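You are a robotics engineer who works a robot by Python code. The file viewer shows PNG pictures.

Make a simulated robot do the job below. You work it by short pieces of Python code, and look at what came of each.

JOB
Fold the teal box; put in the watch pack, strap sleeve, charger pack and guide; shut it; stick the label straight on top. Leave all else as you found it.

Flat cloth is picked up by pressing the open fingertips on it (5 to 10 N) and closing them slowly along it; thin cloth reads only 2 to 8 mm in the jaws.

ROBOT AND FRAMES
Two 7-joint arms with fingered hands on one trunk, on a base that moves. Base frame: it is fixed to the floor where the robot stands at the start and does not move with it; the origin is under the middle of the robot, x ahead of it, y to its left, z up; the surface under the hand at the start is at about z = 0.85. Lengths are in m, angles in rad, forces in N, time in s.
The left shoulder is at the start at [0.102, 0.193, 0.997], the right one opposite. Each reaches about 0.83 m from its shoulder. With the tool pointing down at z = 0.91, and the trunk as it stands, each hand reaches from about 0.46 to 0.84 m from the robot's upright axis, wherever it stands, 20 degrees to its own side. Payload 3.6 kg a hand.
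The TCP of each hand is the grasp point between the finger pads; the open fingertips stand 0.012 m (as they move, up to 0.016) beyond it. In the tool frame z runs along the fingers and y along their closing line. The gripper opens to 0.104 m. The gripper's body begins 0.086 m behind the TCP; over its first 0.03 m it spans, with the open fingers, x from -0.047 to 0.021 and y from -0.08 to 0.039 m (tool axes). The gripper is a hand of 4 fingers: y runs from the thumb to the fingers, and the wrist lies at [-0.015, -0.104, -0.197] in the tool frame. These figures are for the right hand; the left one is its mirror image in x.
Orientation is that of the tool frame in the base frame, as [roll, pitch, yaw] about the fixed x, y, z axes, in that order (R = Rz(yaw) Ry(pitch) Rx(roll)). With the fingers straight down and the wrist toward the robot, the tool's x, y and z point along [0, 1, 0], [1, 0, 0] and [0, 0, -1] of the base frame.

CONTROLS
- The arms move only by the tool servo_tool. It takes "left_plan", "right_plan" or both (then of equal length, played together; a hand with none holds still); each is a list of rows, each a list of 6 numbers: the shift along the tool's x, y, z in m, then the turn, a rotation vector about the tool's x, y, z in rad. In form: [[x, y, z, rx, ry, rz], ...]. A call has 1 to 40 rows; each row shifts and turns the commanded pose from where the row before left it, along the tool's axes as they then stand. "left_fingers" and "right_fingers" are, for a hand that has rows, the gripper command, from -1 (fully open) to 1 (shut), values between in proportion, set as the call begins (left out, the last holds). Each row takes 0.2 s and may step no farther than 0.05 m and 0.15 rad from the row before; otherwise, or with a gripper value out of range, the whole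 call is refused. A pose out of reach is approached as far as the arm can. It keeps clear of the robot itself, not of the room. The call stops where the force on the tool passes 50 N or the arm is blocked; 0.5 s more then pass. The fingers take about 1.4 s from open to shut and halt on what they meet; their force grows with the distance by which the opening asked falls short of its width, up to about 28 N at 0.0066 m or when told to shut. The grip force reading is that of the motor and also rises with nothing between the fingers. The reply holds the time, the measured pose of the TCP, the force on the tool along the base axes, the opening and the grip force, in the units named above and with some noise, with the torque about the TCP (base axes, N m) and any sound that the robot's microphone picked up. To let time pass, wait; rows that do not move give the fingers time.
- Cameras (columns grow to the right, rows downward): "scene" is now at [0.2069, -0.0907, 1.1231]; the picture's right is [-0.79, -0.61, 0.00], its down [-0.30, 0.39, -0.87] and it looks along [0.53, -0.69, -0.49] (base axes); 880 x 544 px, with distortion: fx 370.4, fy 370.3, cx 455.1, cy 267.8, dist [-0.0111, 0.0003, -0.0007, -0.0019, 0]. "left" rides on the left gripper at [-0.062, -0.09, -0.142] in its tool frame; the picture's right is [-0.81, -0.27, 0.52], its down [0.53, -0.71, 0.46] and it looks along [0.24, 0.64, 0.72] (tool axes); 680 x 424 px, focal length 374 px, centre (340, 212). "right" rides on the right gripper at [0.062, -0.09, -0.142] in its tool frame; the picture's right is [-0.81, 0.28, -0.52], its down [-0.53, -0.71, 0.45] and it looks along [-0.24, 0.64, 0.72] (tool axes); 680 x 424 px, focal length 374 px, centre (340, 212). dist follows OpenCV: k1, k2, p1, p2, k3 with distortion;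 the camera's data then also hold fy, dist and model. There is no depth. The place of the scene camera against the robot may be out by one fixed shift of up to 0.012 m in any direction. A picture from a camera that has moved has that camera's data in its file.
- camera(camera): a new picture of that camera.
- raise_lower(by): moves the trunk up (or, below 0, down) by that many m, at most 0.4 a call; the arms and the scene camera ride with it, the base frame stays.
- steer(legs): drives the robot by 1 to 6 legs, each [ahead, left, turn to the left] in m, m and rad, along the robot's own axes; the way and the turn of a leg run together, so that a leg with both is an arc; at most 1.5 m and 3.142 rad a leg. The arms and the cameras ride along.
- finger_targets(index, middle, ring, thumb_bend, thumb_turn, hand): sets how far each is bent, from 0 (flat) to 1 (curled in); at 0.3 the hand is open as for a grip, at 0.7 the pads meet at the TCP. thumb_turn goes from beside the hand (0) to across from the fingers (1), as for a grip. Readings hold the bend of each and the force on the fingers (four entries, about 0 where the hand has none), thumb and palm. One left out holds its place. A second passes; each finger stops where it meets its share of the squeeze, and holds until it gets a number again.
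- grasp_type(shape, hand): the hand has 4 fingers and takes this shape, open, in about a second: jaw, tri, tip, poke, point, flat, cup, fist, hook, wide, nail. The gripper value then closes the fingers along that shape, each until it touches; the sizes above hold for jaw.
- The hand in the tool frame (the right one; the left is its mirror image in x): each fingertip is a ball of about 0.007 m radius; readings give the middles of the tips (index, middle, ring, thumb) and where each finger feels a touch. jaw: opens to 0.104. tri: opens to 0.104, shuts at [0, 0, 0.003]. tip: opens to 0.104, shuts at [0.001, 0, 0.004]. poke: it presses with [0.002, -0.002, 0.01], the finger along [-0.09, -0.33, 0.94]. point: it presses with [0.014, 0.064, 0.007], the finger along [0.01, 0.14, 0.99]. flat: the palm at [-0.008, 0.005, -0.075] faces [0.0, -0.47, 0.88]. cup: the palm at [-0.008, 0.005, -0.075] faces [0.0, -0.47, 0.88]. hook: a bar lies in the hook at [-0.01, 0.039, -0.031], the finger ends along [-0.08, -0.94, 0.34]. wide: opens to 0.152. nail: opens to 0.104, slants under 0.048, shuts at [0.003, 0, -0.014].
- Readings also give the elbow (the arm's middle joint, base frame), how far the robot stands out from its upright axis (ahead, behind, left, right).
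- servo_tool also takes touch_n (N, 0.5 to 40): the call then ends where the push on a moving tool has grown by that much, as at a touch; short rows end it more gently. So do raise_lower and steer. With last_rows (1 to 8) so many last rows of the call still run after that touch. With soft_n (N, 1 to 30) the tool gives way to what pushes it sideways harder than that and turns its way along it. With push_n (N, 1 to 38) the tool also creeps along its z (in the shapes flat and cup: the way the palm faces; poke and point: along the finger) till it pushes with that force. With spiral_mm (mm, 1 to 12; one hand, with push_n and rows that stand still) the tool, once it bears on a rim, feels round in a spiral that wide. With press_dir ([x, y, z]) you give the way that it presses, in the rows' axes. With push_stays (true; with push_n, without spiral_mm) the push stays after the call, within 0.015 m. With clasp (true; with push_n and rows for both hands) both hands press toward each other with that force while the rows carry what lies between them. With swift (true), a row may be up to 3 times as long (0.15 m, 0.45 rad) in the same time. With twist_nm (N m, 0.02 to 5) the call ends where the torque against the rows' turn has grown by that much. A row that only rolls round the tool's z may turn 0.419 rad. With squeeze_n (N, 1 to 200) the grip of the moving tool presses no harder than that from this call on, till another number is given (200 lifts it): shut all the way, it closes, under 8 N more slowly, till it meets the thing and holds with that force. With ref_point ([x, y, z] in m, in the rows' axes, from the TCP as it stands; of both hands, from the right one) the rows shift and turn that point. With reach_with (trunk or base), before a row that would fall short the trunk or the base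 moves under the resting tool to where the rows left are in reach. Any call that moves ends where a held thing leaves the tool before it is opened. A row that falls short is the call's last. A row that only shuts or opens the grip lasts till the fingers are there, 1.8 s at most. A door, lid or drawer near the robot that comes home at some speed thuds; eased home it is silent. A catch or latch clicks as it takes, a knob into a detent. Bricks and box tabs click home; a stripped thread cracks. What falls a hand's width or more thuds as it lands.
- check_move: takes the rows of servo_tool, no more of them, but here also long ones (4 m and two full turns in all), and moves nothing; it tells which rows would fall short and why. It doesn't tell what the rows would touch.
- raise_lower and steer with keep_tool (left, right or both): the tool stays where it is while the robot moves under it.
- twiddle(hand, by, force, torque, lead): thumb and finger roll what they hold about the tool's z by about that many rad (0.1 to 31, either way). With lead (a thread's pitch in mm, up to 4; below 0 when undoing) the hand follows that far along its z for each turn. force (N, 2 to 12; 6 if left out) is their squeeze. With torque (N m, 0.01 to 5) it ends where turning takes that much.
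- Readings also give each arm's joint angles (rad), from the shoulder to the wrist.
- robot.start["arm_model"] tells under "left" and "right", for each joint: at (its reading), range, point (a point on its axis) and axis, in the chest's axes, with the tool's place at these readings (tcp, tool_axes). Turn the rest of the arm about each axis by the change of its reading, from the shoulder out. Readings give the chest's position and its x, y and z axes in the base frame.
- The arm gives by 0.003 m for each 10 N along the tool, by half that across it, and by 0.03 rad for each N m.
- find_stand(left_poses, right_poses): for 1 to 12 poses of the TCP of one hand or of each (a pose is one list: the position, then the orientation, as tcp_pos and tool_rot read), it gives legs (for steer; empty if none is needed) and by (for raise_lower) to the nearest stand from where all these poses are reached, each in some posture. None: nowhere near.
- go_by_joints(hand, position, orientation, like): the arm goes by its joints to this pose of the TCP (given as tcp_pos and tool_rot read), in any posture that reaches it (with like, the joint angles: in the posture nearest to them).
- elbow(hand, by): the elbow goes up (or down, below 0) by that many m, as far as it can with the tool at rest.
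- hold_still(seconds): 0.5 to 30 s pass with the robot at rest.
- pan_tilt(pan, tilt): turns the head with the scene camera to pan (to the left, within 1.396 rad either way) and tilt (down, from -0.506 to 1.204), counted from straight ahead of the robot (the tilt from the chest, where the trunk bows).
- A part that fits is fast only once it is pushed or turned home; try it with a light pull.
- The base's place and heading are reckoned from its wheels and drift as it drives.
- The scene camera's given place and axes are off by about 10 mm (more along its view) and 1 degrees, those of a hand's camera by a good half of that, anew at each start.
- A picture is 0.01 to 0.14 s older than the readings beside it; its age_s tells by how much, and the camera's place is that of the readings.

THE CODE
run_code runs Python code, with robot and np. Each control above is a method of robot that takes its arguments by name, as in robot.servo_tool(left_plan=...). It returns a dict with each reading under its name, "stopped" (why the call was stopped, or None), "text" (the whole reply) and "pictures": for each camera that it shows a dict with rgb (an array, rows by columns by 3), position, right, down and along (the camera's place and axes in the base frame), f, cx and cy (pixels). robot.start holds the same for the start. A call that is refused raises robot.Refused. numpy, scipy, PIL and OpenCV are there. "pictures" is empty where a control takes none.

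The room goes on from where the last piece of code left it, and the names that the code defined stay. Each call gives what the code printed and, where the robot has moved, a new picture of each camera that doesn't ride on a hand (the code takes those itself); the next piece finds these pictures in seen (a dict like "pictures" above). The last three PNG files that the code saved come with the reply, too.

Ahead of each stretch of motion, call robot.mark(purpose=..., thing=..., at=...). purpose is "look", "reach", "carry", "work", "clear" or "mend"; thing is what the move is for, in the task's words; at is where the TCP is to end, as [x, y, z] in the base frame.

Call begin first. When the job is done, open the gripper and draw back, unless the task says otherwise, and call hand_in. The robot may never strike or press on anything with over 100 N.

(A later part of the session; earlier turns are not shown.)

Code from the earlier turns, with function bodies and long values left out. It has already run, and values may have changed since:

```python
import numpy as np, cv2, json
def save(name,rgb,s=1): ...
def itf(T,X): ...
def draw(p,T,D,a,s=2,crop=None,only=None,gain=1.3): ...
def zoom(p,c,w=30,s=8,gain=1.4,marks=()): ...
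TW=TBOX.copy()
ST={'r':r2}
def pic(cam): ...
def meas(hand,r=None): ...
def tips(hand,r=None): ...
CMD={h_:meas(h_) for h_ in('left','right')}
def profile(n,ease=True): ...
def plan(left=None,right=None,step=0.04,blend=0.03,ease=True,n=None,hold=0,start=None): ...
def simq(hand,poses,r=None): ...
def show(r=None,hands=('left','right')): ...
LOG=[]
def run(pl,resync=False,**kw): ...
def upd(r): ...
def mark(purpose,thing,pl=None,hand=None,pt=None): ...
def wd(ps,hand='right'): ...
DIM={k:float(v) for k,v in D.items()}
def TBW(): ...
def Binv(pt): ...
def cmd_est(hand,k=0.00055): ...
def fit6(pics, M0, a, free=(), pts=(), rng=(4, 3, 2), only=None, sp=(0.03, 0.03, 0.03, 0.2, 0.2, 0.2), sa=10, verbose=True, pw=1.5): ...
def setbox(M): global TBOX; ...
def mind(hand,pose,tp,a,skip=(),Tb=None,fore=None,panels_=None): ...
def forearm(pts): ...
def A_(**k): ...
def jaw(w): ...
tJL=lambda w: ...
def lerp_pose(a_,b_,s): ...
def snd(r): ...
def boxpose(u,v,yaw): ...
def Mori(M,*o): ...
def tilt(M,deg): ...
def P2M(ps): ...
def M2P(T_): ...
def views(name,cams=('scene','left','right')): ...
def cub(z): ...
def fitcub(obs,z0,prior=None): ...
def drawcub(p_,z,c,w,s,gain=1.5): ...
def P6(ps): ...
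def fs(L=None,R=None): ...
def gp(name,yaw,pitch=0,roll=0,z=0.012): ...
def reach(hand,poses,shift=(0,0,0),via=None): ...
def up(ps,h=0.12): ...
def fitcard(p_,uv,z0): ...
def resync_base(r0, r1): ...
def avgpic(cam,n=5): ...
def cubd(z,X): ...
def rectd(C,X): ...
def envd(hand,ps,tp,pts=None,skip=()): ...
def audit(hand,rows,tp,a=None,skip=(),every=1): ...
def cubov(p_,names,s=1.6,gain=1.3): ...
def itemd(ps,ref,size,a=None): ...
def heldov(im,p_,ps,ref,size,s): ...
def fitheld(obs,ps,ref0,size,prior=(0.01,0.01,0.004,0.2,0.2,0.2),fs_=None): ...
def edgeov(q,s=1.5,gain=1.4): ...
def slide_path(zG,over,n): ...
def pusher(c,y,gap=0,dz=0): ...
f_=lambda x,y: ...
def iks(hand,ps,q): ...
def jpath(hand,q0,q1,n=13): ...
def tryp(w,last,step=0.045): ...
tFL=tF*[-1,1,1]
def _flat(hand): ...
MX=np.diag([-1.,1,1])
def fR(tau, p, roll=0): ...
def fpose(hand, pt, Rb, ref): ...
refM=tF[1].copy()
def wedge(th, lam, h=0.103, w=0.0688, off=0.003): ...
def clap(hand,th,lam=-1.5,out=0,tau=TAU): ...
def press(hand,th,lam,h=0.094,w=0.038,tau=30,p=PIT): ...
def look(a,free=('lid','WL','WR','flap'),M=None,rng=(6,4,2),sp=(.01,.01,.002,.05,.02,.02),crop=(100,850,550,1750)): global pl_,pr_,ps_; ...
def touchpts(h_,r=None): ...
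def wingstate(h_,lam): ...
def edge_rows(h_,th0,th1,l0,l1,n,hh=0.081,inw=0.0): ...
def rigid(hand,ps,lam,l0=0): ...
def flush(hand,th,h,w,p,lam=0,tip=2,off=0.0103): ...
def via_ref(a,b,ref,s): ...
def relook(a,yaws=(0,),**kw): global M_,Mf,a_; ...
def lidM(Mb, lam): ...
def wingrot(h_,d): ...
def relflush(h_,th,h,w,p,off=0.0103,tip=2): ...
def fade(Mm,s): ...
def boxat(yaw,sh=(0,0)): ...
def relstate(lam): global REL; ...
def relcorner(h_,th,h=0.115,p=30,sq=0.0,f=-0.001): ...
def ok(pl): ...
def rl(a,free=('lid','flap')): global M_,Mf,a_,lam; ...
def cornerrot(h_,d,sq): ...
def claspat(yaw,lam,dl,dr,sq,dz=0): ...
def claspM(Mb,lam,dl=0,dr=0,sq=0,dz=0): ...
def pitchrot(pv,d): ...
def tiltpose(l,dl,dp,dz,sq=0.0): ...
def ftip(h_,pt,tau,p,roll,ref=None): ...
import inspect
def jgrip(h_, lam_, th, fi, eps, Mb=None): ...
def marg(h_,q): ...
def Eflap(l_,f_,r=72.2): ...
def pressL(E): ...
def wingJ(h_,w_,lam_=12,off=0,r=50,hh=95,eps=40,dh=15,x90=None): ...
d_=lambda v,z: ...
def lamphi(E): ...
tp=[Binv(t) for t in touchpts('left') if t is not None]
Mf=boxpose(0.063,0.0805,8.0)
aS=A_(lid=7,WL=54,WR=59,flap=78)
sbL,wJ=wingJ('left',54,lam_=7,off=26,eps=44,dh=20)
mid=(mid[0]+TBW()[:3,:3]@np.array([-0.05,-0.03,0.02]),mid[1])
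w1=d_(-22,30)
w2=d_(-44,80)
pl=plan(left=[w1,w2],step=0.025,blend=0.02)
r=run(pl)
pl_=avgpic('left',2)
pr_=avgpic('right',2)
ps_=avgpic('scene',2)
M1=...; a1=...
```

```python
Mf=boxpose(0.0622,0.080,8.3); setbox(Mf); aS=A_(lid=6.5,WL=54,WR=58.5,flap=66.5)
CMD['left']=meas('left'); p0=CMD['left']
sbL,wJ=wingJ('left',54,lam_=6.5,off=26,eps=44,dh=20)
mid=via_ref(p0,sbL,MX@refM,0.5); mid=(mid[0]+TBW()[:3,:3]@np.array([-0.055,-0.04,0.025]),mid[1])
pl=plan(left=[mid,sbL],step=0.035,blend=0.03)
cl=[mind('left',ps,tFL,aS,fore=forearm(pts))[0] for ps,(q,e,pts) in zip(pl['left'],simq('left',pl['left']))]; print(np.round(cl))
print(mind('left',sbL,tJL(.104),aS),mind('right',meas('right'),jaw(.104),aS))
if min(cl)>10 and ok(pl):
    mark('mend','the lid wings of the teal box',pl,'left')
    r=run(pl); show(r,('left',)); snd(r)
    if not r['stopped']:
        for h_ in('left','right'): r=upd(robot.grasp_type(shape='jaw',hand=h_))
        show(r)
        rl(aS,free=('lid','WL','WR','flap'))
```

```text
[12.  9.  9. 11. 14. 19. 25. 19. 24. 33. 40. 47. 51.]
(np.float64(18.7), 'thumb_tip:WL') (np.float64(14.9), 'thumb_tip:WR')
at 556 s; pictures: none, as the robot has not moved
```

```python
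w0=lerp_pose(p0,mid,0.3); w0=(w0[0]+TBW()[:3,:3]@np.array([0,-0.008,0.012]),w0[1])
pl=plan(left=[w0,mid,sbL],step=0.035,blend=0.03)
cl=[mind('left',ps,tFL,aS,fore=forearm(pts))[0] for ps,(q,e,pts) in zip(pl['left'],simq('left',pl['left']))]; print(np.round(cl))
if min(cl)>11 and ok(pl):
    mark('mend','the lid wings of the teal box',pl,'left')
    r=run(pl); show(r,('left',)); snd(r)
    if not r['stopped']:
        for h_ in('left','right'): r=upd(robot.grasp_type(shape='jaw',hand=h_))
        show(r)
        rl(aS,free=('lid','WL','WR','flap'))
```

```text
[15. 17. 20. 19. 19. 21. 25. 19. 24. 33. 40. 47. 51.]
every row is in reach
t 559.5 stopped: None {"left joints allow a turn about the tool's z of": [0.698, -0.349]}
  left tcp [-100.3  130.8  189.7] cmd err [ 0.5 -1.1  1.3] ypr [-31.4  28.  -33.1] F [-0.4 -0.2  0.3] gap 0.096 ff [0.0, 0.1, 0.0, 0.0, 0.0, 0.0] bend [0.0, 0.0, 0.0, 0.7, 0.0]
     tips [[-84.1, 206.7, 252.8], [-95.4, 226.9, 240.2], [-114.7, 227.1, 227.9], [-88.6, 157.2, 268.8]] elbow [-300. -234.  430.] q [ 2.32  0.56 -2.58  1.2   0.94  0.56  1.65]
t 561.5 stopped: None {}
  left tcp [-100.4  132.1  190.1] cmd err [0.4 0.3 1.7] ypr [-31.3  27.9 -32.8] F [ 0.  -0.3 -1.4] gap 0.1032 ff [0.1, 0.1, 0.0, 0.0, 0.0, 0.0] bend [0.31, 0.3, 0.3, 0.3, 0.97]
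     tips [[-80.3, 181.4, 213.5], [-92.3, 190.1, 204.2], [-106.4, 197.8, 198.5], [-113.1, 80.2, 165.5]] elbow [-298. -235.  429.] q [ 2.32  0.56 -2.58  1.2   0.94  0.56  1.65]
  right tcp [198.9 156.4 185.7] cmd err [-3.1 -0.6 -0.4] ypr [50.3 32.4 29.3] F [ 0.2  0.  -0.2] gap 0.0968 ff [0.0, 0.0, 0.0, 0.1, 0.0, 0.0] bend [0.31, 0.28, 0.28, 0.32, 0.9]
     tips [[165.7, 196.3, 214.3], [172.0, 209.9, 207.5], [184.2, 222.4, 202.3], [217.2, 111.2, 161.9]] elbow [ 408. -194.  350.] q [ 1.96  0.65 -1.94  0.8   0.1   0.86  2.  ]
base at [63.2 79.2  1.6] yaw,roll,pitch [ 7.5 -0.3  1.4] {'lid': 6.9, 'WL': 42.6, 'WR': 43.6, 'flap': 65.2} n [20, 68, 39] rms 0.91
lam 8.3
left plane 22.8 lean -47.2 pitch 17.1 [[-129.0, 62.0, 125.0], [-140.0, 71.0, 115.0], [-153.0, 79.0, 108.0], [-175.0, -40.0, 92.0]] touch [] []
right plane 23.5 lean -52.0 pitch 13.6 [[117.0, 45.0, 129.0], [125.0, 57.0, 120.0], [139.0, 67.0, 113.0], [157.0, -52.0, 90.0]] touch [] []
at 562 s; pictures: scene, a.png, c.png
```

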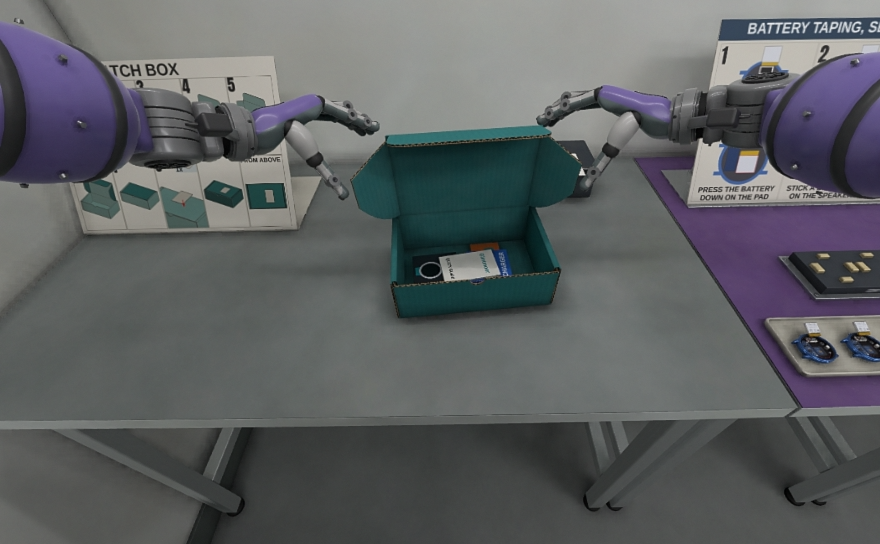

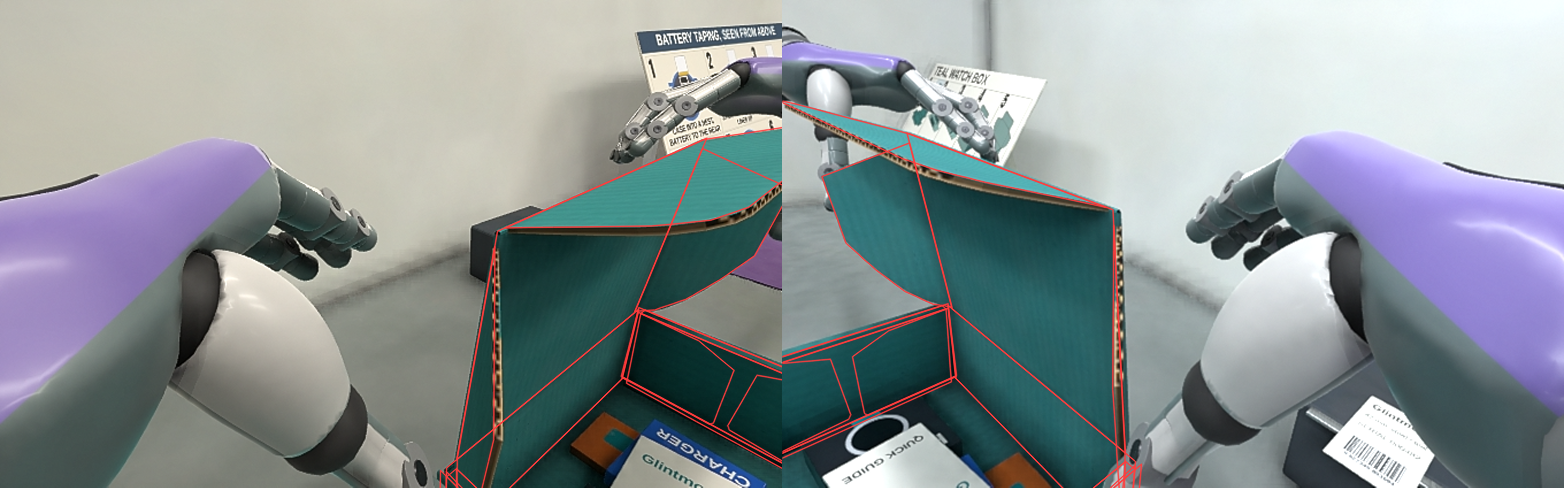

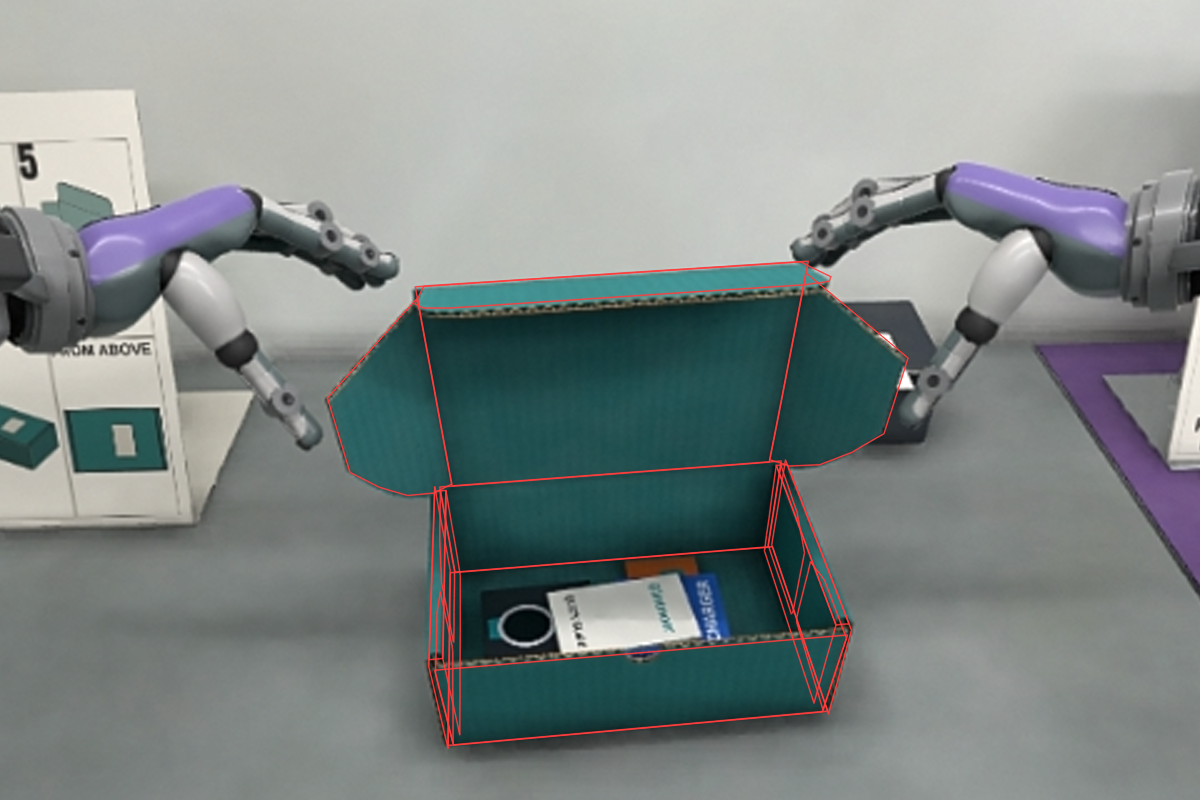

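```python
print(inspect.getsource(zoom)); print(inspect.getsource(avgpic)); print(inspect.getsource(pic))
r=upd(robot.camera(camera='scene')); show(r)
rl(A_(lid=7,WL=43,WR=43,flap=65),free=('lid','WL','WR','flap'))
import cv2
save('b.png',np.hstack([cv2.resize(pl_['rgb'][200:424,250:560],None,fx=2.5,fy=2.5),cv2.resize(pr_['rgb'][200:424,160:470],None,fx=2.5,fy=2.5)]))
```

```text
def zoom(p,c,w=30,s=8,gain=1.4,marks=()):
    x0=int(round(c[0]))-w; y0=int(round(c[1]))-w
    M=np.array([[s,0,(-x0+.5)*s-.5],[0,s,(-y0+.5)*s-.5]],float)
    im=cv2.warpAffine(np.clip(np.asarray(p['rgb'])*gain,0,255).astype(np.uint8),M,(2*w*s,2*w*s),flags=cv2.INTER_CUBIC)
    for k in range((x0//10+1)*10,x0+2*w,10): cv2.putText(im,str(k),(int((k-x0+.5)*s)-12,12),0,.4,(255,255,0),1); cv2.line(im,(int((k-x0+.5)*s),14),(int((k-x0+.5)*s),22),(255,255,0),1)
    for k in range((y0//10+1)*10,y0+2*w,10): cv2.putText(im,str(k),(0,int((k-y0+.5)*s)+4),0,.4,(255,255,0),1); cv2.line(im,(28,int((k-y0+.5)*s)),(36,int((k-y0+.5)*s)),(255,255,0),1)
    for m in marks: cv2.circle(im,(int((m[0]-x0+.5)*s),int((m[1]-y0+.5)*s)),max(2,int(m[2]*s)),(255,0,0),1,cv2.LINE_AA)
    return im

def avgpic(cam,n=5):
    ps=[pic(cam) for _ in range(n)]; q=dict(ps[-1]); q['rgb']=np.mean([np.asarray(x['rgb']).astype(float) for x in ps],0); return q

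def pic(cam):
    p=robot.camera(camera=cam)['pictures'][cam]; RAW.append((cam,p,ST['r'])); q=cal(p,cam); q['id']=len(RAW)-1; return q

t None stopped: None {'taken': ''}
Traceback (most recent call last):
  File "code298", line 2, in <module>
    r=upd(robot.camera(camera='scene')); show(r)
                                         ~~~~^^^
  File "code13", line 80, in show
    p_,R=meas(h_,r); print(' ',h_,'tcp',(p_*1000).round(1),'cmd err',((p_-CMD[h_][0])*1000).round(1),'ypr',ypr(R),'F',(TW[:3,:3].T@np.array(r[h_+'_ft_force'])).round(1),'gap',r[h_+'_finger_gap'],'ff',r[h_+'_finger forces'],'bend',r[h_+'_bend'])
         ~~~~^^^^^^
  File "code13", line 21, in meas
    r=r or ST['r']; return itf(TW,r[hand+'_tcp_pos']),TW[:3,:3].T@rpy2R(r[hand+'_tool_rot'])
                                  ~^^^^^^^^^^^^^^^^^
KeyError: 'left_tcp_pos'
at 562 s; pictures: none, as the robot has not moved
```

```python
LOG.pop(); ST['r']=LOG[-1]
rl(A_(lid=7,WL=43,WR=43,flap=65),free=('lid','WL','WR','flap'))
import cv2
save('b.png',np.hstack([cv2.resize(pl_['rgb'][200:424,250:560],None,fx=2.5,fy=2.5),cv2.resize(pr_['rgb'][200:424,160:470],None,fx=2.5,fy=2.5)]))
print(LOG[-2]['text'][:1500]); print(LOG[-1]['text'][:200])
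```

```text
base at [63.3 79.2  1.6] yaw,roll,pitch [ 7.5 -0.3  1.4] {'lid': 6.9, 'WL': 42.5, 'WR': 43.5, 'flap': 65.2} n [21, 69, 39] rms 0.9
lam 8.3
left plane 22.8 lean -47.2 pitch 17.1 [[-129.0, 62.0, 125.0], [-140.0, 71.0, 115.0], [-153.0, 80.0, 108.0], [-175.0, -40.0, 92.0]] touch [] []
right plane 23.5 lean -52.0 pitch 13.5 [[117.0, 45.0, 129.0], [125.0, 57.0, 120.0], [139.0, 67.0, 113.0], [157.0, -52.0, 90.0]] touch [] []
time_s: 560.4
left_tcp_pos: [0.6017, -0.4821, 1.0509]
left_tool_rot: [2.648, 0.592, -0.305]
left_ft_force: [-0.7, 5.0, 16.5]
left_wrist_torque: [1.03, 0.44, -0.01]
left_finger_gap: 0.1
left_grip_force: 0.1
left_shape: jaw
left_bend: [0.29, 0.27, 0.25, 0.32, 0.82]
left_finger forces: [0.1, 0.0, 0.0, 0.0, 20.7, 0.1]
left_fingertips: [[-0.0058, 0.0602, 0.0022], [0.0107, 0.0634, 0.0043], [0.0286, 0.0654, -0.0013], [-0.0292, -0.0516, 0.0005]]
left_touch: [-, -, -, [-0.0282, -0.0536, 0.0052]]
left_joint angles: [2.337, 0.564, -2.592, 1.199, 0.934, 0.576, 1.682]
left_elbow: [0.7043, -0.08, 1.2878]
right_tcp_pos: [0.3165, -0.5797, 1.0381]
right_tool_rot: [2.573, -0.511, 1.129]
right_ft_force: [-0.2, 0.1, 0.4]
right_wrist_torque: [-0.02, -0.02, -0.01]
right_finger_gap: 0.0
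right_grip_force: 0.1
right_shape: flat
right_bend: [0.0, 0.0, 0.0, 0.71, 0.0]
right_finger forces: [0.1, 0.0, 0.0, 0.0, 0.1, 0.1]
right_fingertips: [[0.0116, 0.097, -0.0257], [-0.0117, 0.1059, -0.0199], [-0.0322, 0.097, -0.0242], [0.0413, 0.0563, -0.0468]]
right_joint angles: [1.96, 0.653, -1.943, 0.796, 0.096, 0.857, 1.997]
right_elbow: [0.0301, -0.2917, 1.1996]
trunk travel left (down, up): [-0.445, 0.091]
robot x, y, heading: [0.2786, 0.1223, -1.271]
stands out: [0.788, 0.26, 0.421, 0.447]
chest position: [0.2895, 0.0876, 1.2257]
chest axes: [[0.2724, -0.8751, -0.3999], [0.9549, 0.2971, 0.0003], [0.1185, -0.382, 0.9165]]
head pan, tilt: [0.002, 0.799]
time_s: 561.5
left_tcp_pos: [0.6026, -0.4843, 1.0401]
left_tool_rot: [2.654, 0.573, -0.3]
left_ft_force: [-0.1, 0.3, -1.4]
left_wrist_torque: [-0.05, -0.01, -0.03]
left_finger_gap: 0.1032
left_grip_fo
at 562 s; pictures: a.png, c.png, b.png
```

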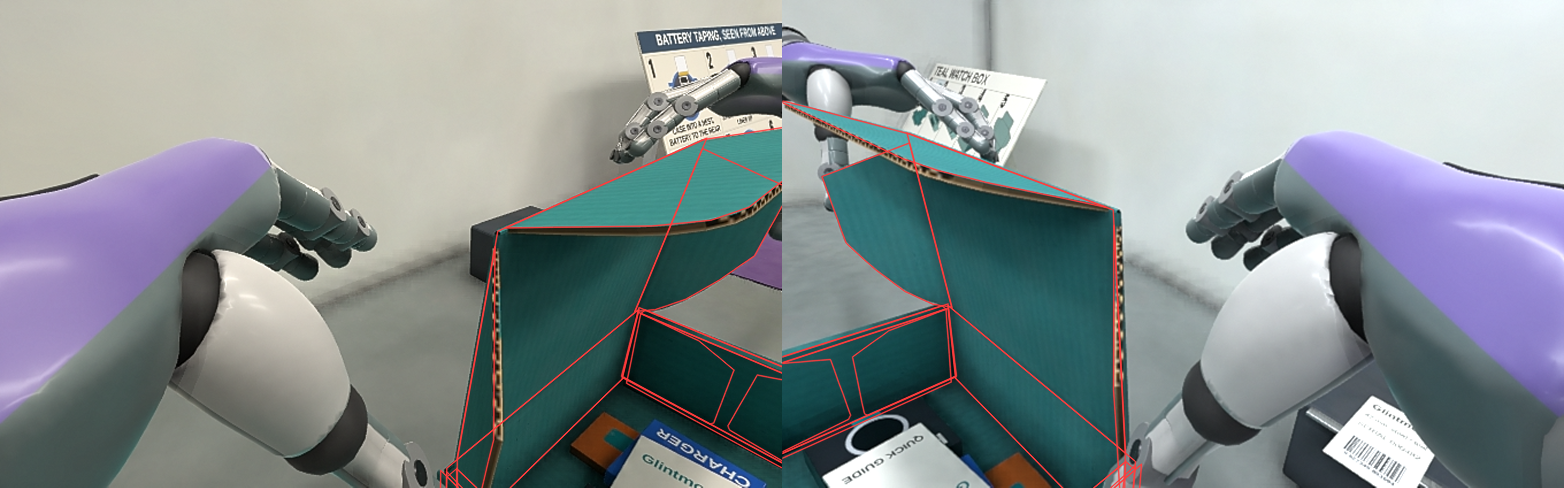

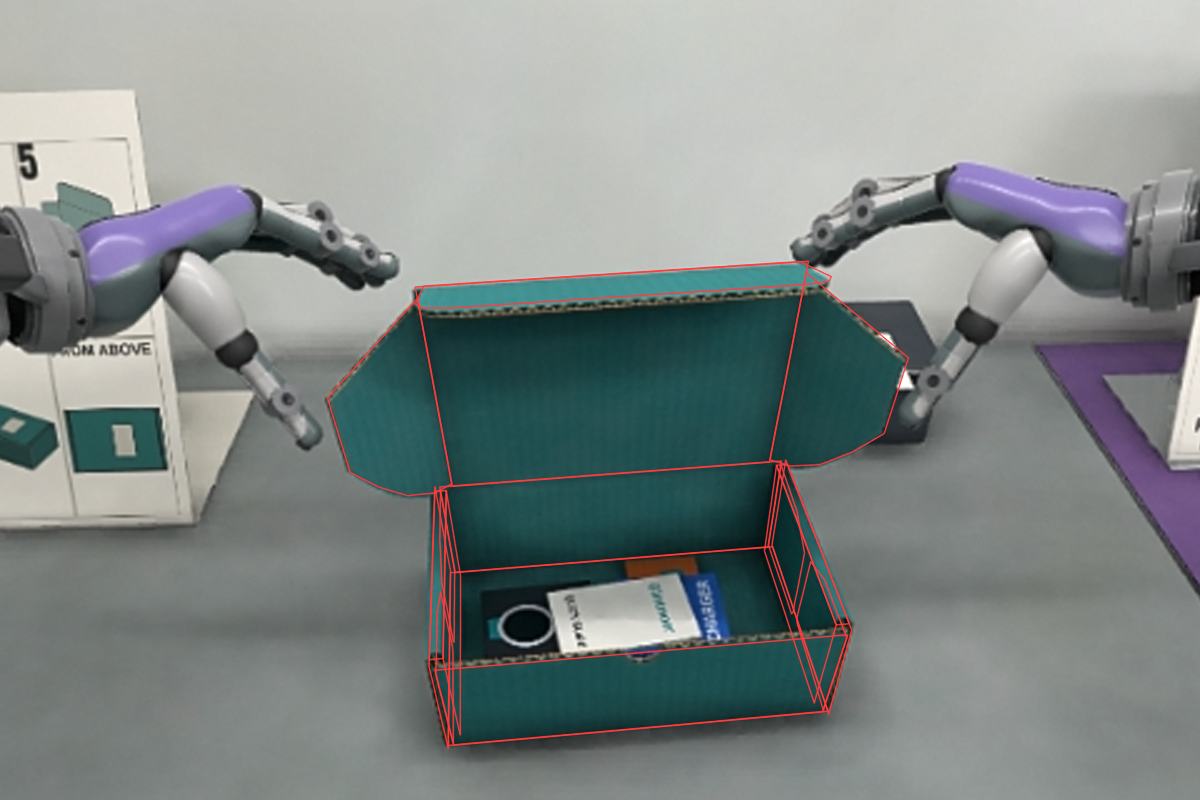

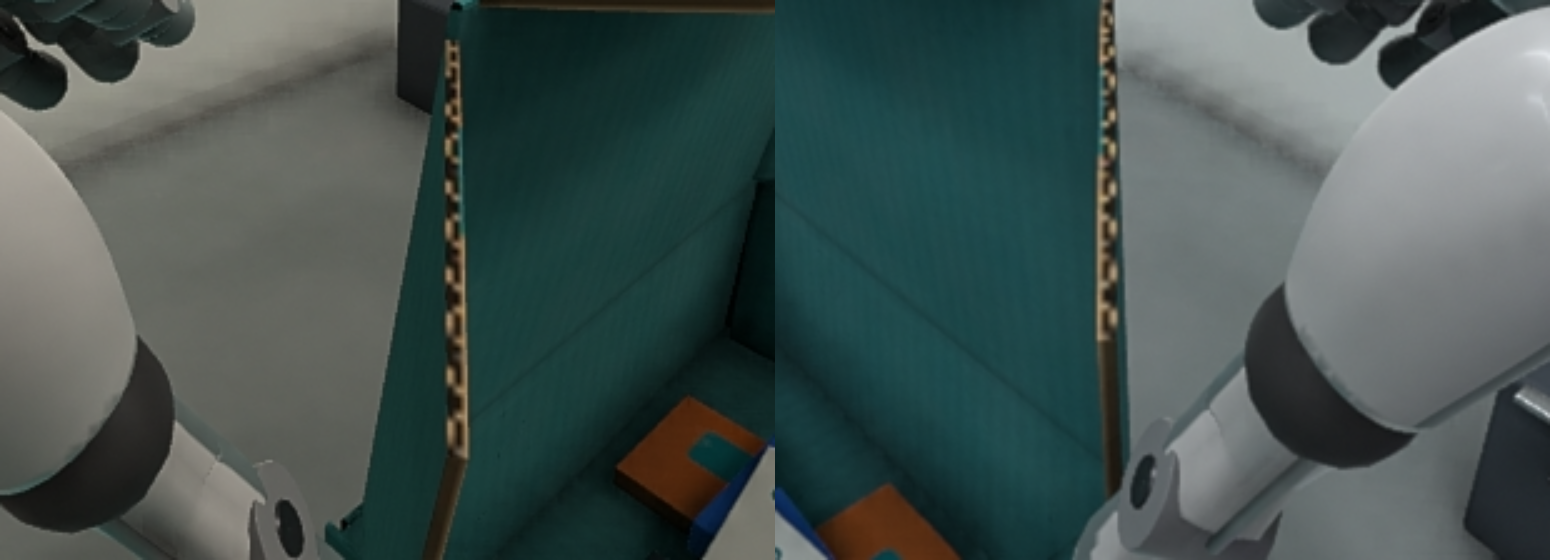

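```python
r_=LOG[-2]; L0=lidM(Mf,8); print('hit at',(itf(L0,touchpts('left',r_)[3])*1000).round())
Mf=boxpose(0.0628,0.0795,7.9); setbox(Mf); aS=A_(lid=8,WL=42.5,WR=43.5,flap=65); L0=lidM(Mf,8)
for h_ in CMD: CMD[h_]=meas(h_)
DV=np.array([-25,58,20.]); EPS=44
def wJp(h_,w_,r,off=0,lam_=8,hh=98,dv=DV,eps=EPS):
    w=np.radians(w_); d=8.8+off
    th=np.array([106.8+r*np.cos(w)+d*np.sin(w),-(r*np.sin(w)-d*np.cos(w)),hh])
    return jgrip(h_,lam_,th,th+dv,eps)[0]
wJ=np.linalg.norm(DV)*1e-3-0.015; gJ=1-2*wJ/0.104; print(wJ,gJ)
TJ={'right':jaw,'left':tJL}
def ltips(h_,ps,w,L): return (itf(L,TJ[h_](w)@ps[1].T+ps[0])*1000).round().tolist()
print('now',ltips('right',CMD['right'],.104,L0)); print('end',ltips('right',wJp('right',96,46),wJ,L0))
pre={h_:wJp(h_,43,57,off=7) for h_ in CMD}
pl=plan(left=[pre['left']],right=[(CMD['right'][0]+L0[:3,:3]@np.array([0.006,0.008,0]),CMD['right'][1]),pre['right']],n=5,ease=False)
for h_ in pl:
    print(h_,[mind(h_,ps,TJ[h_](max(wJ,0.104-0.015*i)),aS) for i,ps in enumerate(pl[h_])], wd(pl[h_],h_))
    print((CMD[h_][0]*1000).round(),(pre[h_][0]*1000).round())
ok(pl)
```

```text
hit at [-152.  -49.  119.]
0.05124952830020754 0.014432148072931805
now [[117.0, 43.0, 128.0], [128.0, 52.0, 118.0], [140.0, 61.0, 113.0], [166.0, -56.0, 83.0]]
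end [[81.0, 8.0, 121.0], [92.0, 17.0, 111.0], [105.0, 25.0, 104.0], [111.0, -47.0, 98.0]]
left [(np.float64(6.0), 'thumb_tip:WL'), (np.float64(3.5), 'thumb_tip:WL'), (np.float64(3.7), 'thumb_tip:WL'), (np.float64(4.4), 'thumb_tip:WL'), (np.float64(3.6), 'thumb_tip:WL')] [0.526 0.523 0.521 0.519 0.517]
[-100.  132.  190.] [-93. 122. 190.]
right [(np.float64(5.3), 'thumb_tip:WR'), (np.float64(0.4), 'thumb_tip:WR'), (np.float64(1.1), 'thumb_tip:WR'), (np.float64(3.7), 'thumb_tip:WR'), (np.float64(4.6), 'thumb_tip:WR')] [0.579 0.582 0.583 0.584 0.585]
[199. 156. 186.] [201. 163. 190.]
every row is in reach
at 562 s; pictures: scene
```

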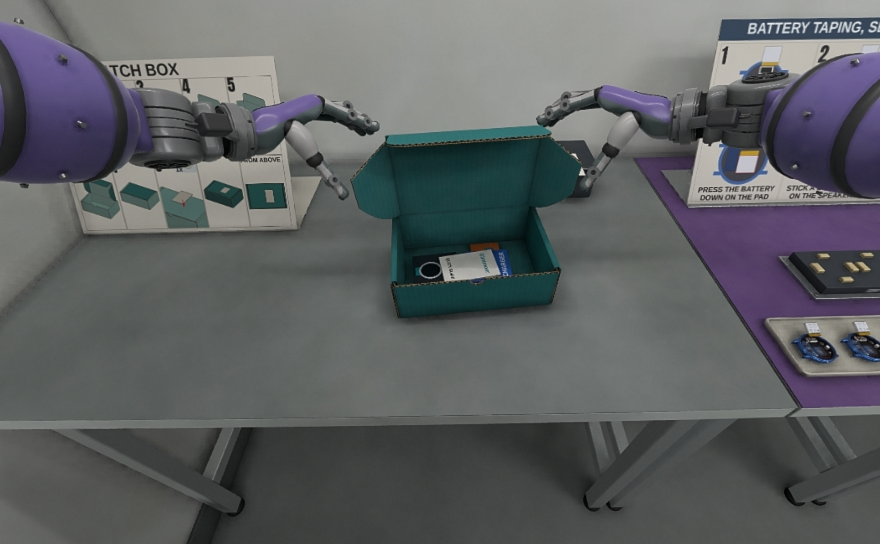

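```python
DV=np.array([-25,61,19.]); wJ=np.linalg.norm(DV)*1e-3-0.015; gJ=1-2*wJ/0.104
pre={h_:wJp(h_,43,56,off=9,dv=DV) for h_ in CMD}
o1=(CMD['right'][0]+L0[:3,:3]@np.array([0.012,0.004,0]),CMD['right'][1])
pl={'left':[lerp_pose(CMD['left'],pre['left'],s) for s in(0.1,0.3,0.6,0.85,1)],'right':[lerp_pose(o1,pre['right'],s) for s in(0,0.15,0.5,0.85,1)]}
for h_ in pl: print(h_,[mind(h_,ps,TJ[h_](max(wJ,0.104-0.015*(i+.5))),aS)[0] for i,ps in enumerate(pl[h_])], wd(pl[h_],h_))
if ok(pl):
    mark('mend','the lid wings of the teal box',pl,'right')
    r=run(pl,left_fingers=gJ,right_fingers=gJ,squeeze_n=10); show(r); snd(r)
    rl(aS,free=('lid','WL','WR','flap'))
```

```text
left [np.float64(6.1), np.float64(6.1), np.float64(6.6), np.float64(7.0), np.float64(5.6)] [0.527 0.526 0.524 0.522 0.521]
right [np.float64(10.8), np.float64(6.3), np.float64(5.4), np.float64(7.0), np.float64(6.6)] [0.583 0.583 0.585 0.588 0.588]
every row is in reach
t 563.2 stopped: None {"left joints allow a turn about the tool's z of": [0.698, -0.524], "right joints allow a turn about the tool's z of": [0.698, 0.0]}
  left tcp [-93.9 125.3 189.2] cmd err [ 0.3  0.  -0.9] ypr [-31.3  27.9 -32.8] F [1.1 0.  0.1] gap 0.0511 ff [0.1, 0.1, 0.1, 0.0, 0.1, 0.0] bend [0.5, 0.49, 0.49, 0.5, 1.0]
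     tips [[-79.6, 152.2, 202.4], [-91.1, 160.3, 193.1], [-105.7, 167.8, 186.8], [-99.6, 97.5, 174.7]] elbow [-313. -241.  422.] q [ 2.29  0.63 -2.44  1.25  0.77  0.47  1.71]
  right tcp [202.7 166.9 190.7] cmd err [1.3 0.6 0.6] ypr [47.9 28.3 33.2] F [ 0.3 -0.1  0.3] gap 0.0528 ff [0.0, 0.0, 0.0, 0.0, 0.0, 0.1] bend [0.5, 0.49, 0.49, 0.5, 1.0]
     tips [[181.0, 188.5, 204.0], [189.9, 200.8, 194.3], [202.3, 212.2, 188.7], [216.0, 140.6, 175.1]] elbow [ 384. -183.  349.] q [ 1.96  0.56 -1.98  0.6   0.08  0.98  2.13]
base at [62.5 76.7  1.9] yaw,roll,pitch [ 7.3 -0.1  0.4] {'lid': 6.1, 'WL': 44.2, 'WR': 42.7, 'flap': 68.1} n [15, 70, 30] rms 0.95
lam 6.5
left plane 23.7 lean -48.8 pitch 15.9 [[-131.0, 30.0, 119.0], [-142.0, 39.0, 109.0], [-155.0, 47.0, 102.0], [-158.0, -24.0, 98.0]] touch [] []
right plane 22.7 lean -48.6 pitch 15.4 [[132.0, 33.0, 120.0], [142.0, 43.0, 110.0], [156.0, 52.0, 103.0], [160.0, -21.0, 98.0]] touch [] []
at 563 s; pictures: scene, a.png, c.png
```

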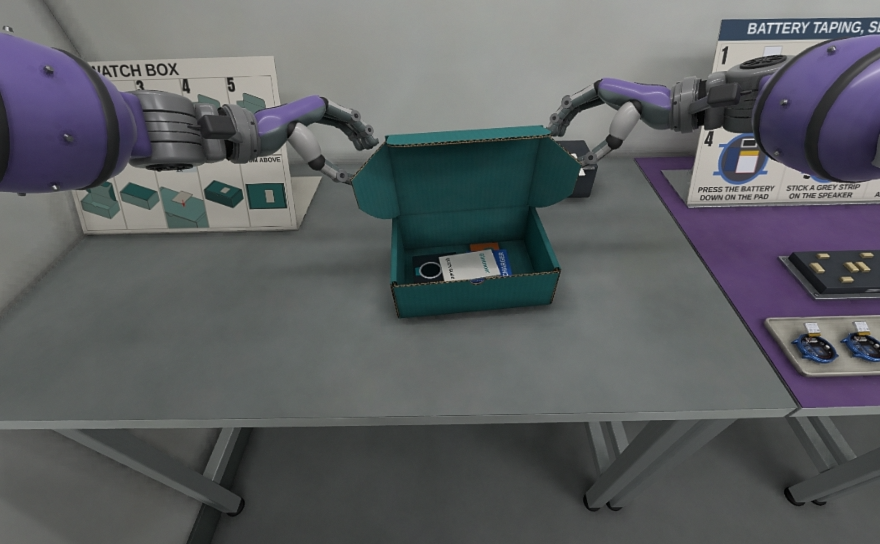

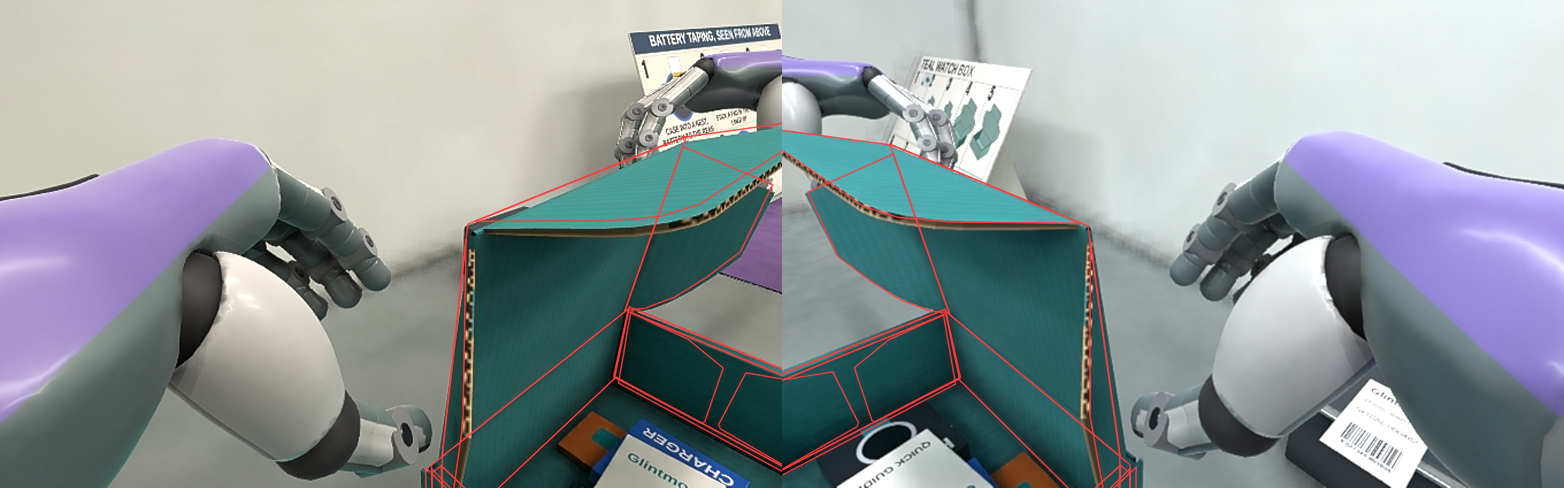

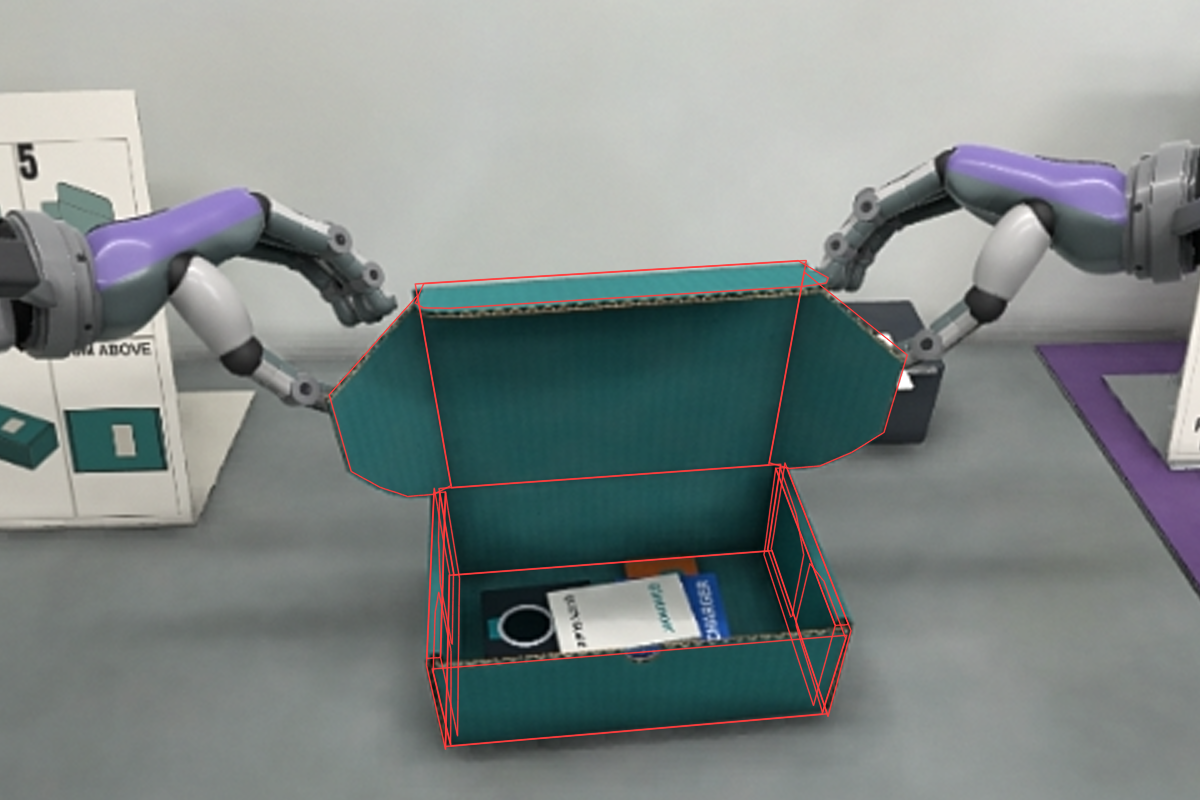

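```python
Mf=boxpose(0.0628,0.0792,7.8); setbox(Mf); L0=lidM(Mf,8)
ws=[43,45,51,59,68,77,85,91,94]; offs=[3,0,-0.3,-0.5,-0.8,-1,-1.2,-1.4,-1.5]
pl={h_:[wJp(h_,w_,56-9*(w_-43)/51,off=o_,dv=DV) for w_,o_ in zip(ws,offs)] for h_ in CMD}
print(ltips('right',pl['right'][-1],wJ,L0))
print([mind('right',ps,jaw(wJ),A_(lid=8,WL=w_,WR=w_,flap=65),skip=('thumb_tip',)) for ps,w_ in zip(pl['right'],ws)])
if ok(pl):
    mark('work','the lid wings of the teal box',pl,'right')
    r=run(pl); show(r); snd(r)
    rl(A_(lid=8,WL=93,WR=93,flap=65),free=('lid','WL','WR','flap'))
```

```text
[[81.0, 11.0, 120.0], [92.0, 19.0, 110.0], [105.0, 27.0, 103.0], [111.0, -47.0, 98.0]]
[(np.float64(5.8), 'thumb:WR'), (np.float64(3.5), 'thumb:WR'), (np.float64(4.4), 'thumb:WR'), (np.float64(5.6), 'index_tip:lid'), (np.float64(1.1), 'index_tip:lid'), (np.float64(-1.0), 'index_tip:lid'), (np.float64(-1.8), 'index_tip:lid'), (np.float64(-1.7), 'index_tip:lid'), (np.float64(-1.5), 'index_tip:lid')]
every row is in reach
t 565.5 stopped: None {'left_touch': [None, None, None, [-0.0021, -0.0319, 0.0072]], 'right_touch': [None, None, None, [0.004, -0.0329, 0.0073]], "left joints allow a turn about the tool's z of": [1.047, -2.443], "right joints allow a turn about the tool's z of": [0.698, -0.349]}
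  left tcp [-43.4 110.4 186.6] cmd err [-0.8  0.2 -0.4] ypr [-31.4  27.9 -32.8] F [-1.6 -0.4 -0.1] gap 0.0539 ff [0.0, 0.0, 0.0, 0.0, 1.5, 0.0] bend [0.5, 0.49, 0.49, 0.49, 1.0]
     tips [[-28.5, 138.6, 200.6], [-40.5, 145.3, 190.5], [-55.1, 152.9, 184.2], [-50.7, 80.4, 170.6]] elbow [-317. -243.  409.] q [ 2.21  0.67 -2.24  1.4   0.68  0.26  1.7 ]
  right tcp [155.2 138.6 187.6] cmd err [-0.7  1.3  0.6] ypr [47.7 28.4 33. ] F [1.8 0.8 0.2] gap 0.054 ff [0.0, 0.0, 0.0, 0.0, 1.4, 0.0] bend [0.5, 0.49, 0.49, 0.49, 1.0]
     tips [[133.6, 160.3, 200.9], [142.5, 172.5, 191.3], [154.2, 182.2, 185.9], [170.6, 111.6, 171.0]] elbow [ 415. -197.  364.] q [ 2.02  0.67 -1.99  1.01  0.06  0.69  2.13]
base at [57.1 80.4 -0.2] yaw,roll,pitch [7.6 0.1 1.4] {'lid': 6.7, 'WL': 99.5, 'WR': 91.7, 'flap': 65.9} n [24, 53, 35] rms 1.08
lam 8.1
left plane 22.7 lean -47.4 pitch 17.0 [[-77.0, 10.0, 120.0], [-88.0, 16.0, 109.0], [-102.0, 25.0, 101.0], [-107.0, -49.0, 98.0]] touch [[-101.0, -48.0, 97.0]] [(97, np.float64(48.3), np.float64(100.6))]
right plane 22.4 lean -47.4 pitch 16.5 [[86.0, 10.0, 120.0], [97.0, 19.0, 109.0], [110.0, 27.0, 103.0], [117.0, -47.0, 98.0]] touch [[110.0, -48.0, 98.0]] [(98, np.float64(47.7), np.float64(90.3))]
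at 566 s; pictures: scene, a.png, c.png
```

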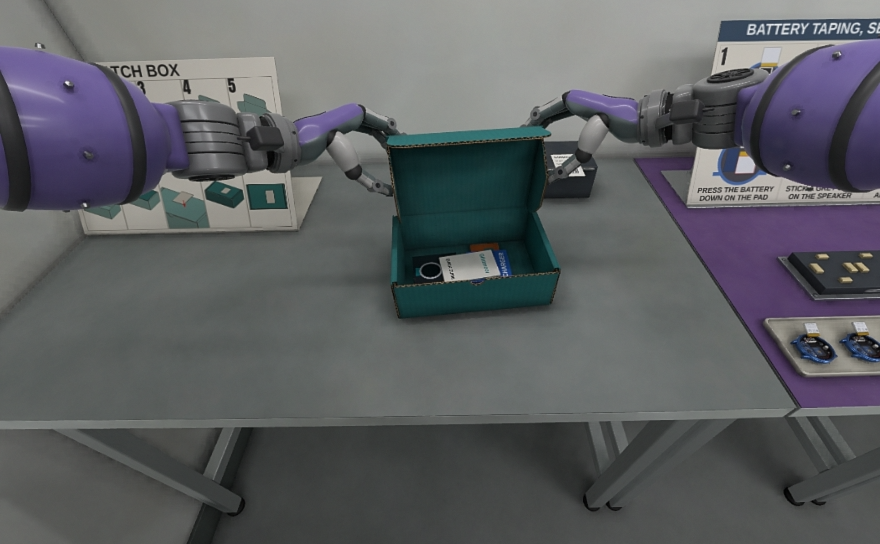

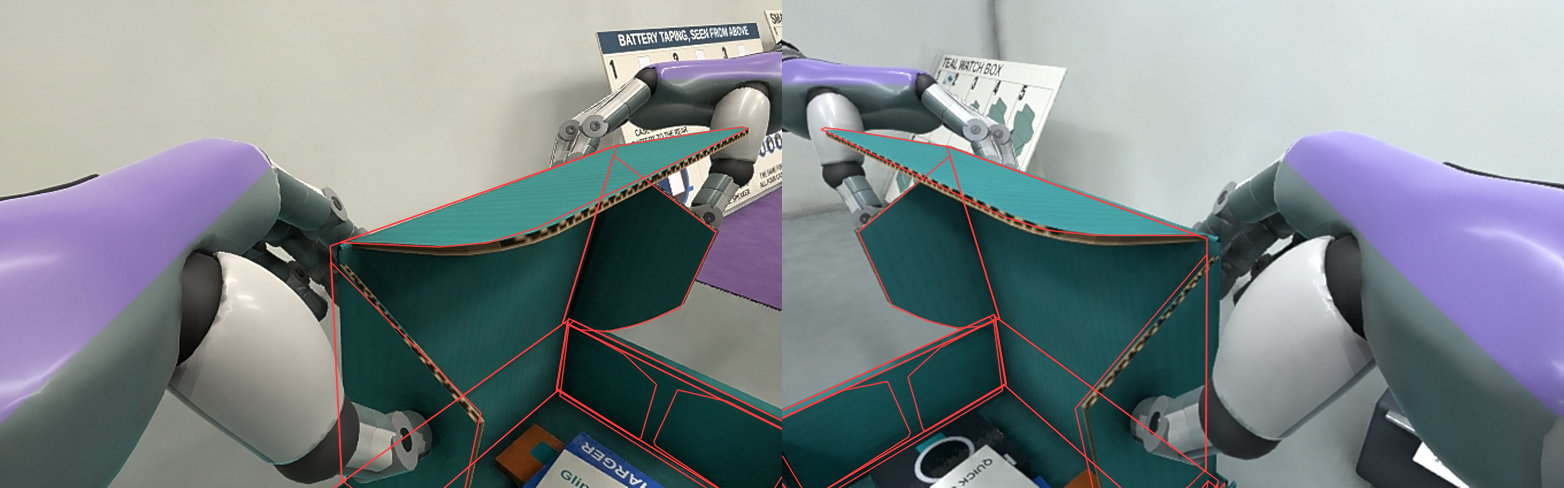

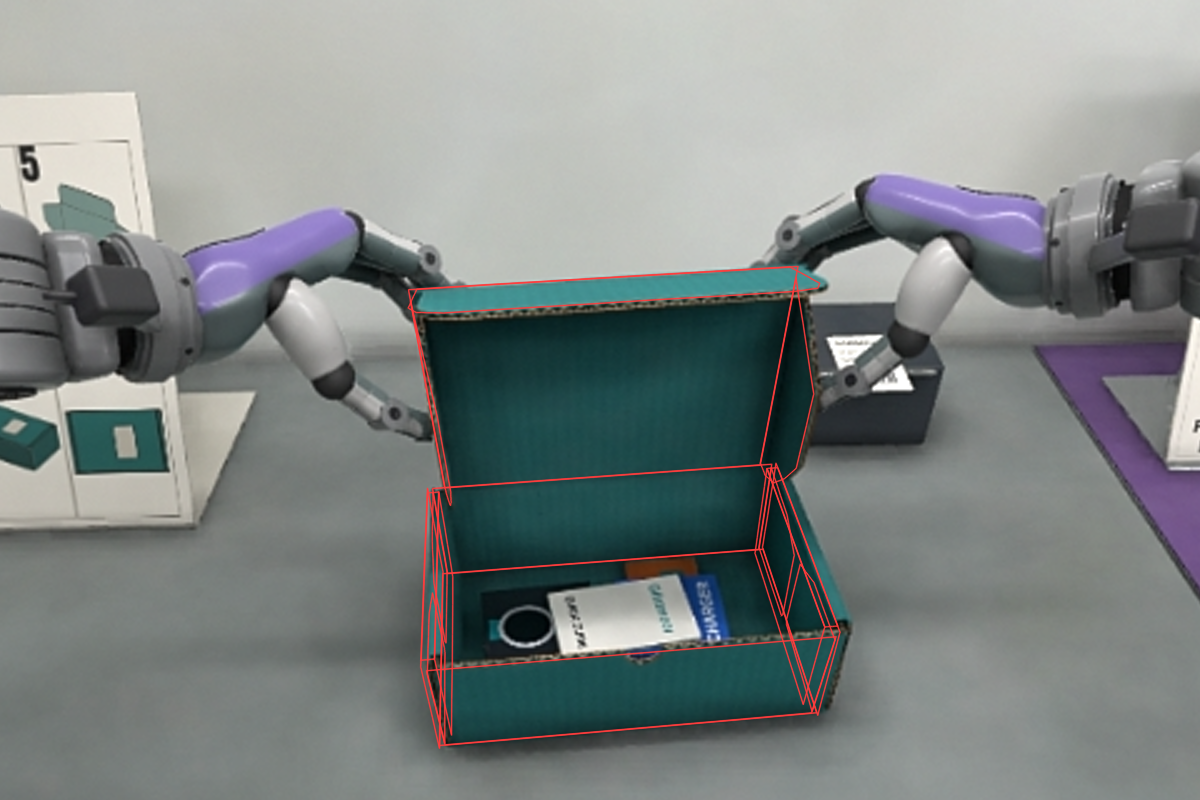

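```python
Mf=boxpose(0.0628,0.0792,7.8); setbox(Mf); L0=lidM(Mf,8)
for h_ in CMD: print(h_,(itf(L0,tips(h_))*1000).round(1).tolist())
ls=8+profile(9,True)*41
pl={h_:[wJp(h_,94,47+min(1,(l_-8)/8)*1.5,off=-1.5,lam_=l_,hh=98-4*min(1,(l_-8)/25),dv=DV) for l_ in ls] for h_ in CMD}
for h_ in pl:
    sq=simq(h_,pl[h_]); print(h_,sq[-1][0].round(2),[mind(h_,ps,TJ[h_](wJ),A_(lid=l_,WL=94,WR=94,flap=65),skip=(('thumb_tip','WL'),('thumb_tip','WR'),('index_tip','lid')),fore=forearm(s_[2]))[0] for ps,l_,s_ in zip(pl[h_],ls,sq)])
if ok(pl):
    mark('work','the lid of the teal box',pl,'right')
    r=run(pl,touch_n=5); show(r); snd(r)
    rl(A_(lid=47,WL=93,WR=93,flap=65),free=('lid','flap'))
```

```text
left [[-82.4, 11.6, 119.6], [-93.4, 18.4, 108.5], [-106.8, 26.9, 101.0], [-112.3, -46.7, 97.5]]
right [[81.1, 11.1, 120.0], [91.6, 20.6, 108.9], [104.5, 27.8, 102.6], [111.2, -45.8, 97.8]]
left [ 0.99  0.78 -0.88  1.68  0.26  0.18  0.73] [np.float64(4.5), np.float64(3.6), np.float64(3.0), np.float64(2.8), np.float64(2.7), np.float64(2.6), np.float64(2.7), np.float64(2.7), np.float64(2.7)]
right [ 1.3   0.9  -1.22  1.38  0.26  0.6   0.95] [np.float64(4.5), np.float64(3.6), np.float64(3.0), np.float64(2.8), np.float64(2.7), np.float64(2.6), np.float64(2.7), np.float64(2.7), np.float64(2.7)]
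every row is in reach
t 569.4 stopped: None {'left_touch': [[-0.0092, 0.0286, 0.0042], None, None, [-0.004, -0.0325, 0.0082]], 'right_touch': [[0.0094, 0.0288, 0.0042], None, None, [0.0038, -0.0324, 0.0087]], "left joints allow a turn about the tool's z of": [4.538, -1.92], "right joints allow a turn about the tool's z of": [3.665, -4.538]}
  left tcp [-35.   49.9 134.7] cmd err [-0.8 -0.6 -1.8] ypr [-41.6  58.8  -3.4] F [-1.6 -0.3  1.7] gap 0.0542 ff [0.8, 0.1, 0.1, 0.1, 1.3, 0.0] bend [0.49, 0.49, 0.49, 0.49, 1.0]
     tips [[-18.0, 62.6, 162.3], [-30.6, 73.9, 160.2], [-45.5, 83.3, 161.7], [-44.7, 37.5, 103.7]] elbow [-338. -354.  178.] q [ 0.99  0.78 -0.88  1.67  0.26  0.18  0.73]
  right tcp [165.2  78.2 136.6] cmd err [1.2 0.4 0.1] ypr [57.5 58.4  3.4] F [2.  0.8 1.6] gap 0.0538 ff [0.9, 0.0, 0.0, 0.0, 1.3, 0.1] bend [0.49, 0.49, 0.49, 0.49, 1.0]
     tips [[145.4, 85.5, 163.9], [154.0, 101.2, 162.4], [165.5, 112.4, 163.7], [177.7, 68.5, 105.4]] elbow [ 475. -279.  237.] q [ 1.3   0.89 -1.23  1.37  0.25  0.61  0.96]
base at [62.1 75.1  1.3] yaw,roll,pitch [ 8.2  0.1 -0.7] {'lid': 47.7, 'flap': 67.2} n [23, 33, 28] rms 0.77
lam 47.0
left plane 23.7 lean -49.3 pitch 15.0 [[-81.0, 7.0, 112.0], [-92.0, 14.0, 101.0], [-105.0, 23.0, 94.0], [-111.0, -50.0, 88.0]] touch [[-81.0, 1.0, 112.0], [-103.0, -51.0, 87.0]] [(112, np.float64(26.2), np.float64(-172.1)), (87, np.float64(50.7), np.float64(97.1))]
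right plane 23.2 lean -49.4 pitch 15.6 [[84.0, 8.0, 114.0], [95.0, 16.0, 102.0], [108.0, 24.0, 96.0], [113.0, -50.0, 90.0]] touch [[83.0, 2.0, 114.0], [106.0, -50.0, 89.0]] [(114, np.float64(23.9), np.float64(-168.7)), (89, np.float64(49.7), np.float64(94.4))]
at 569 s; pictures: scene, a.png, c.png
```

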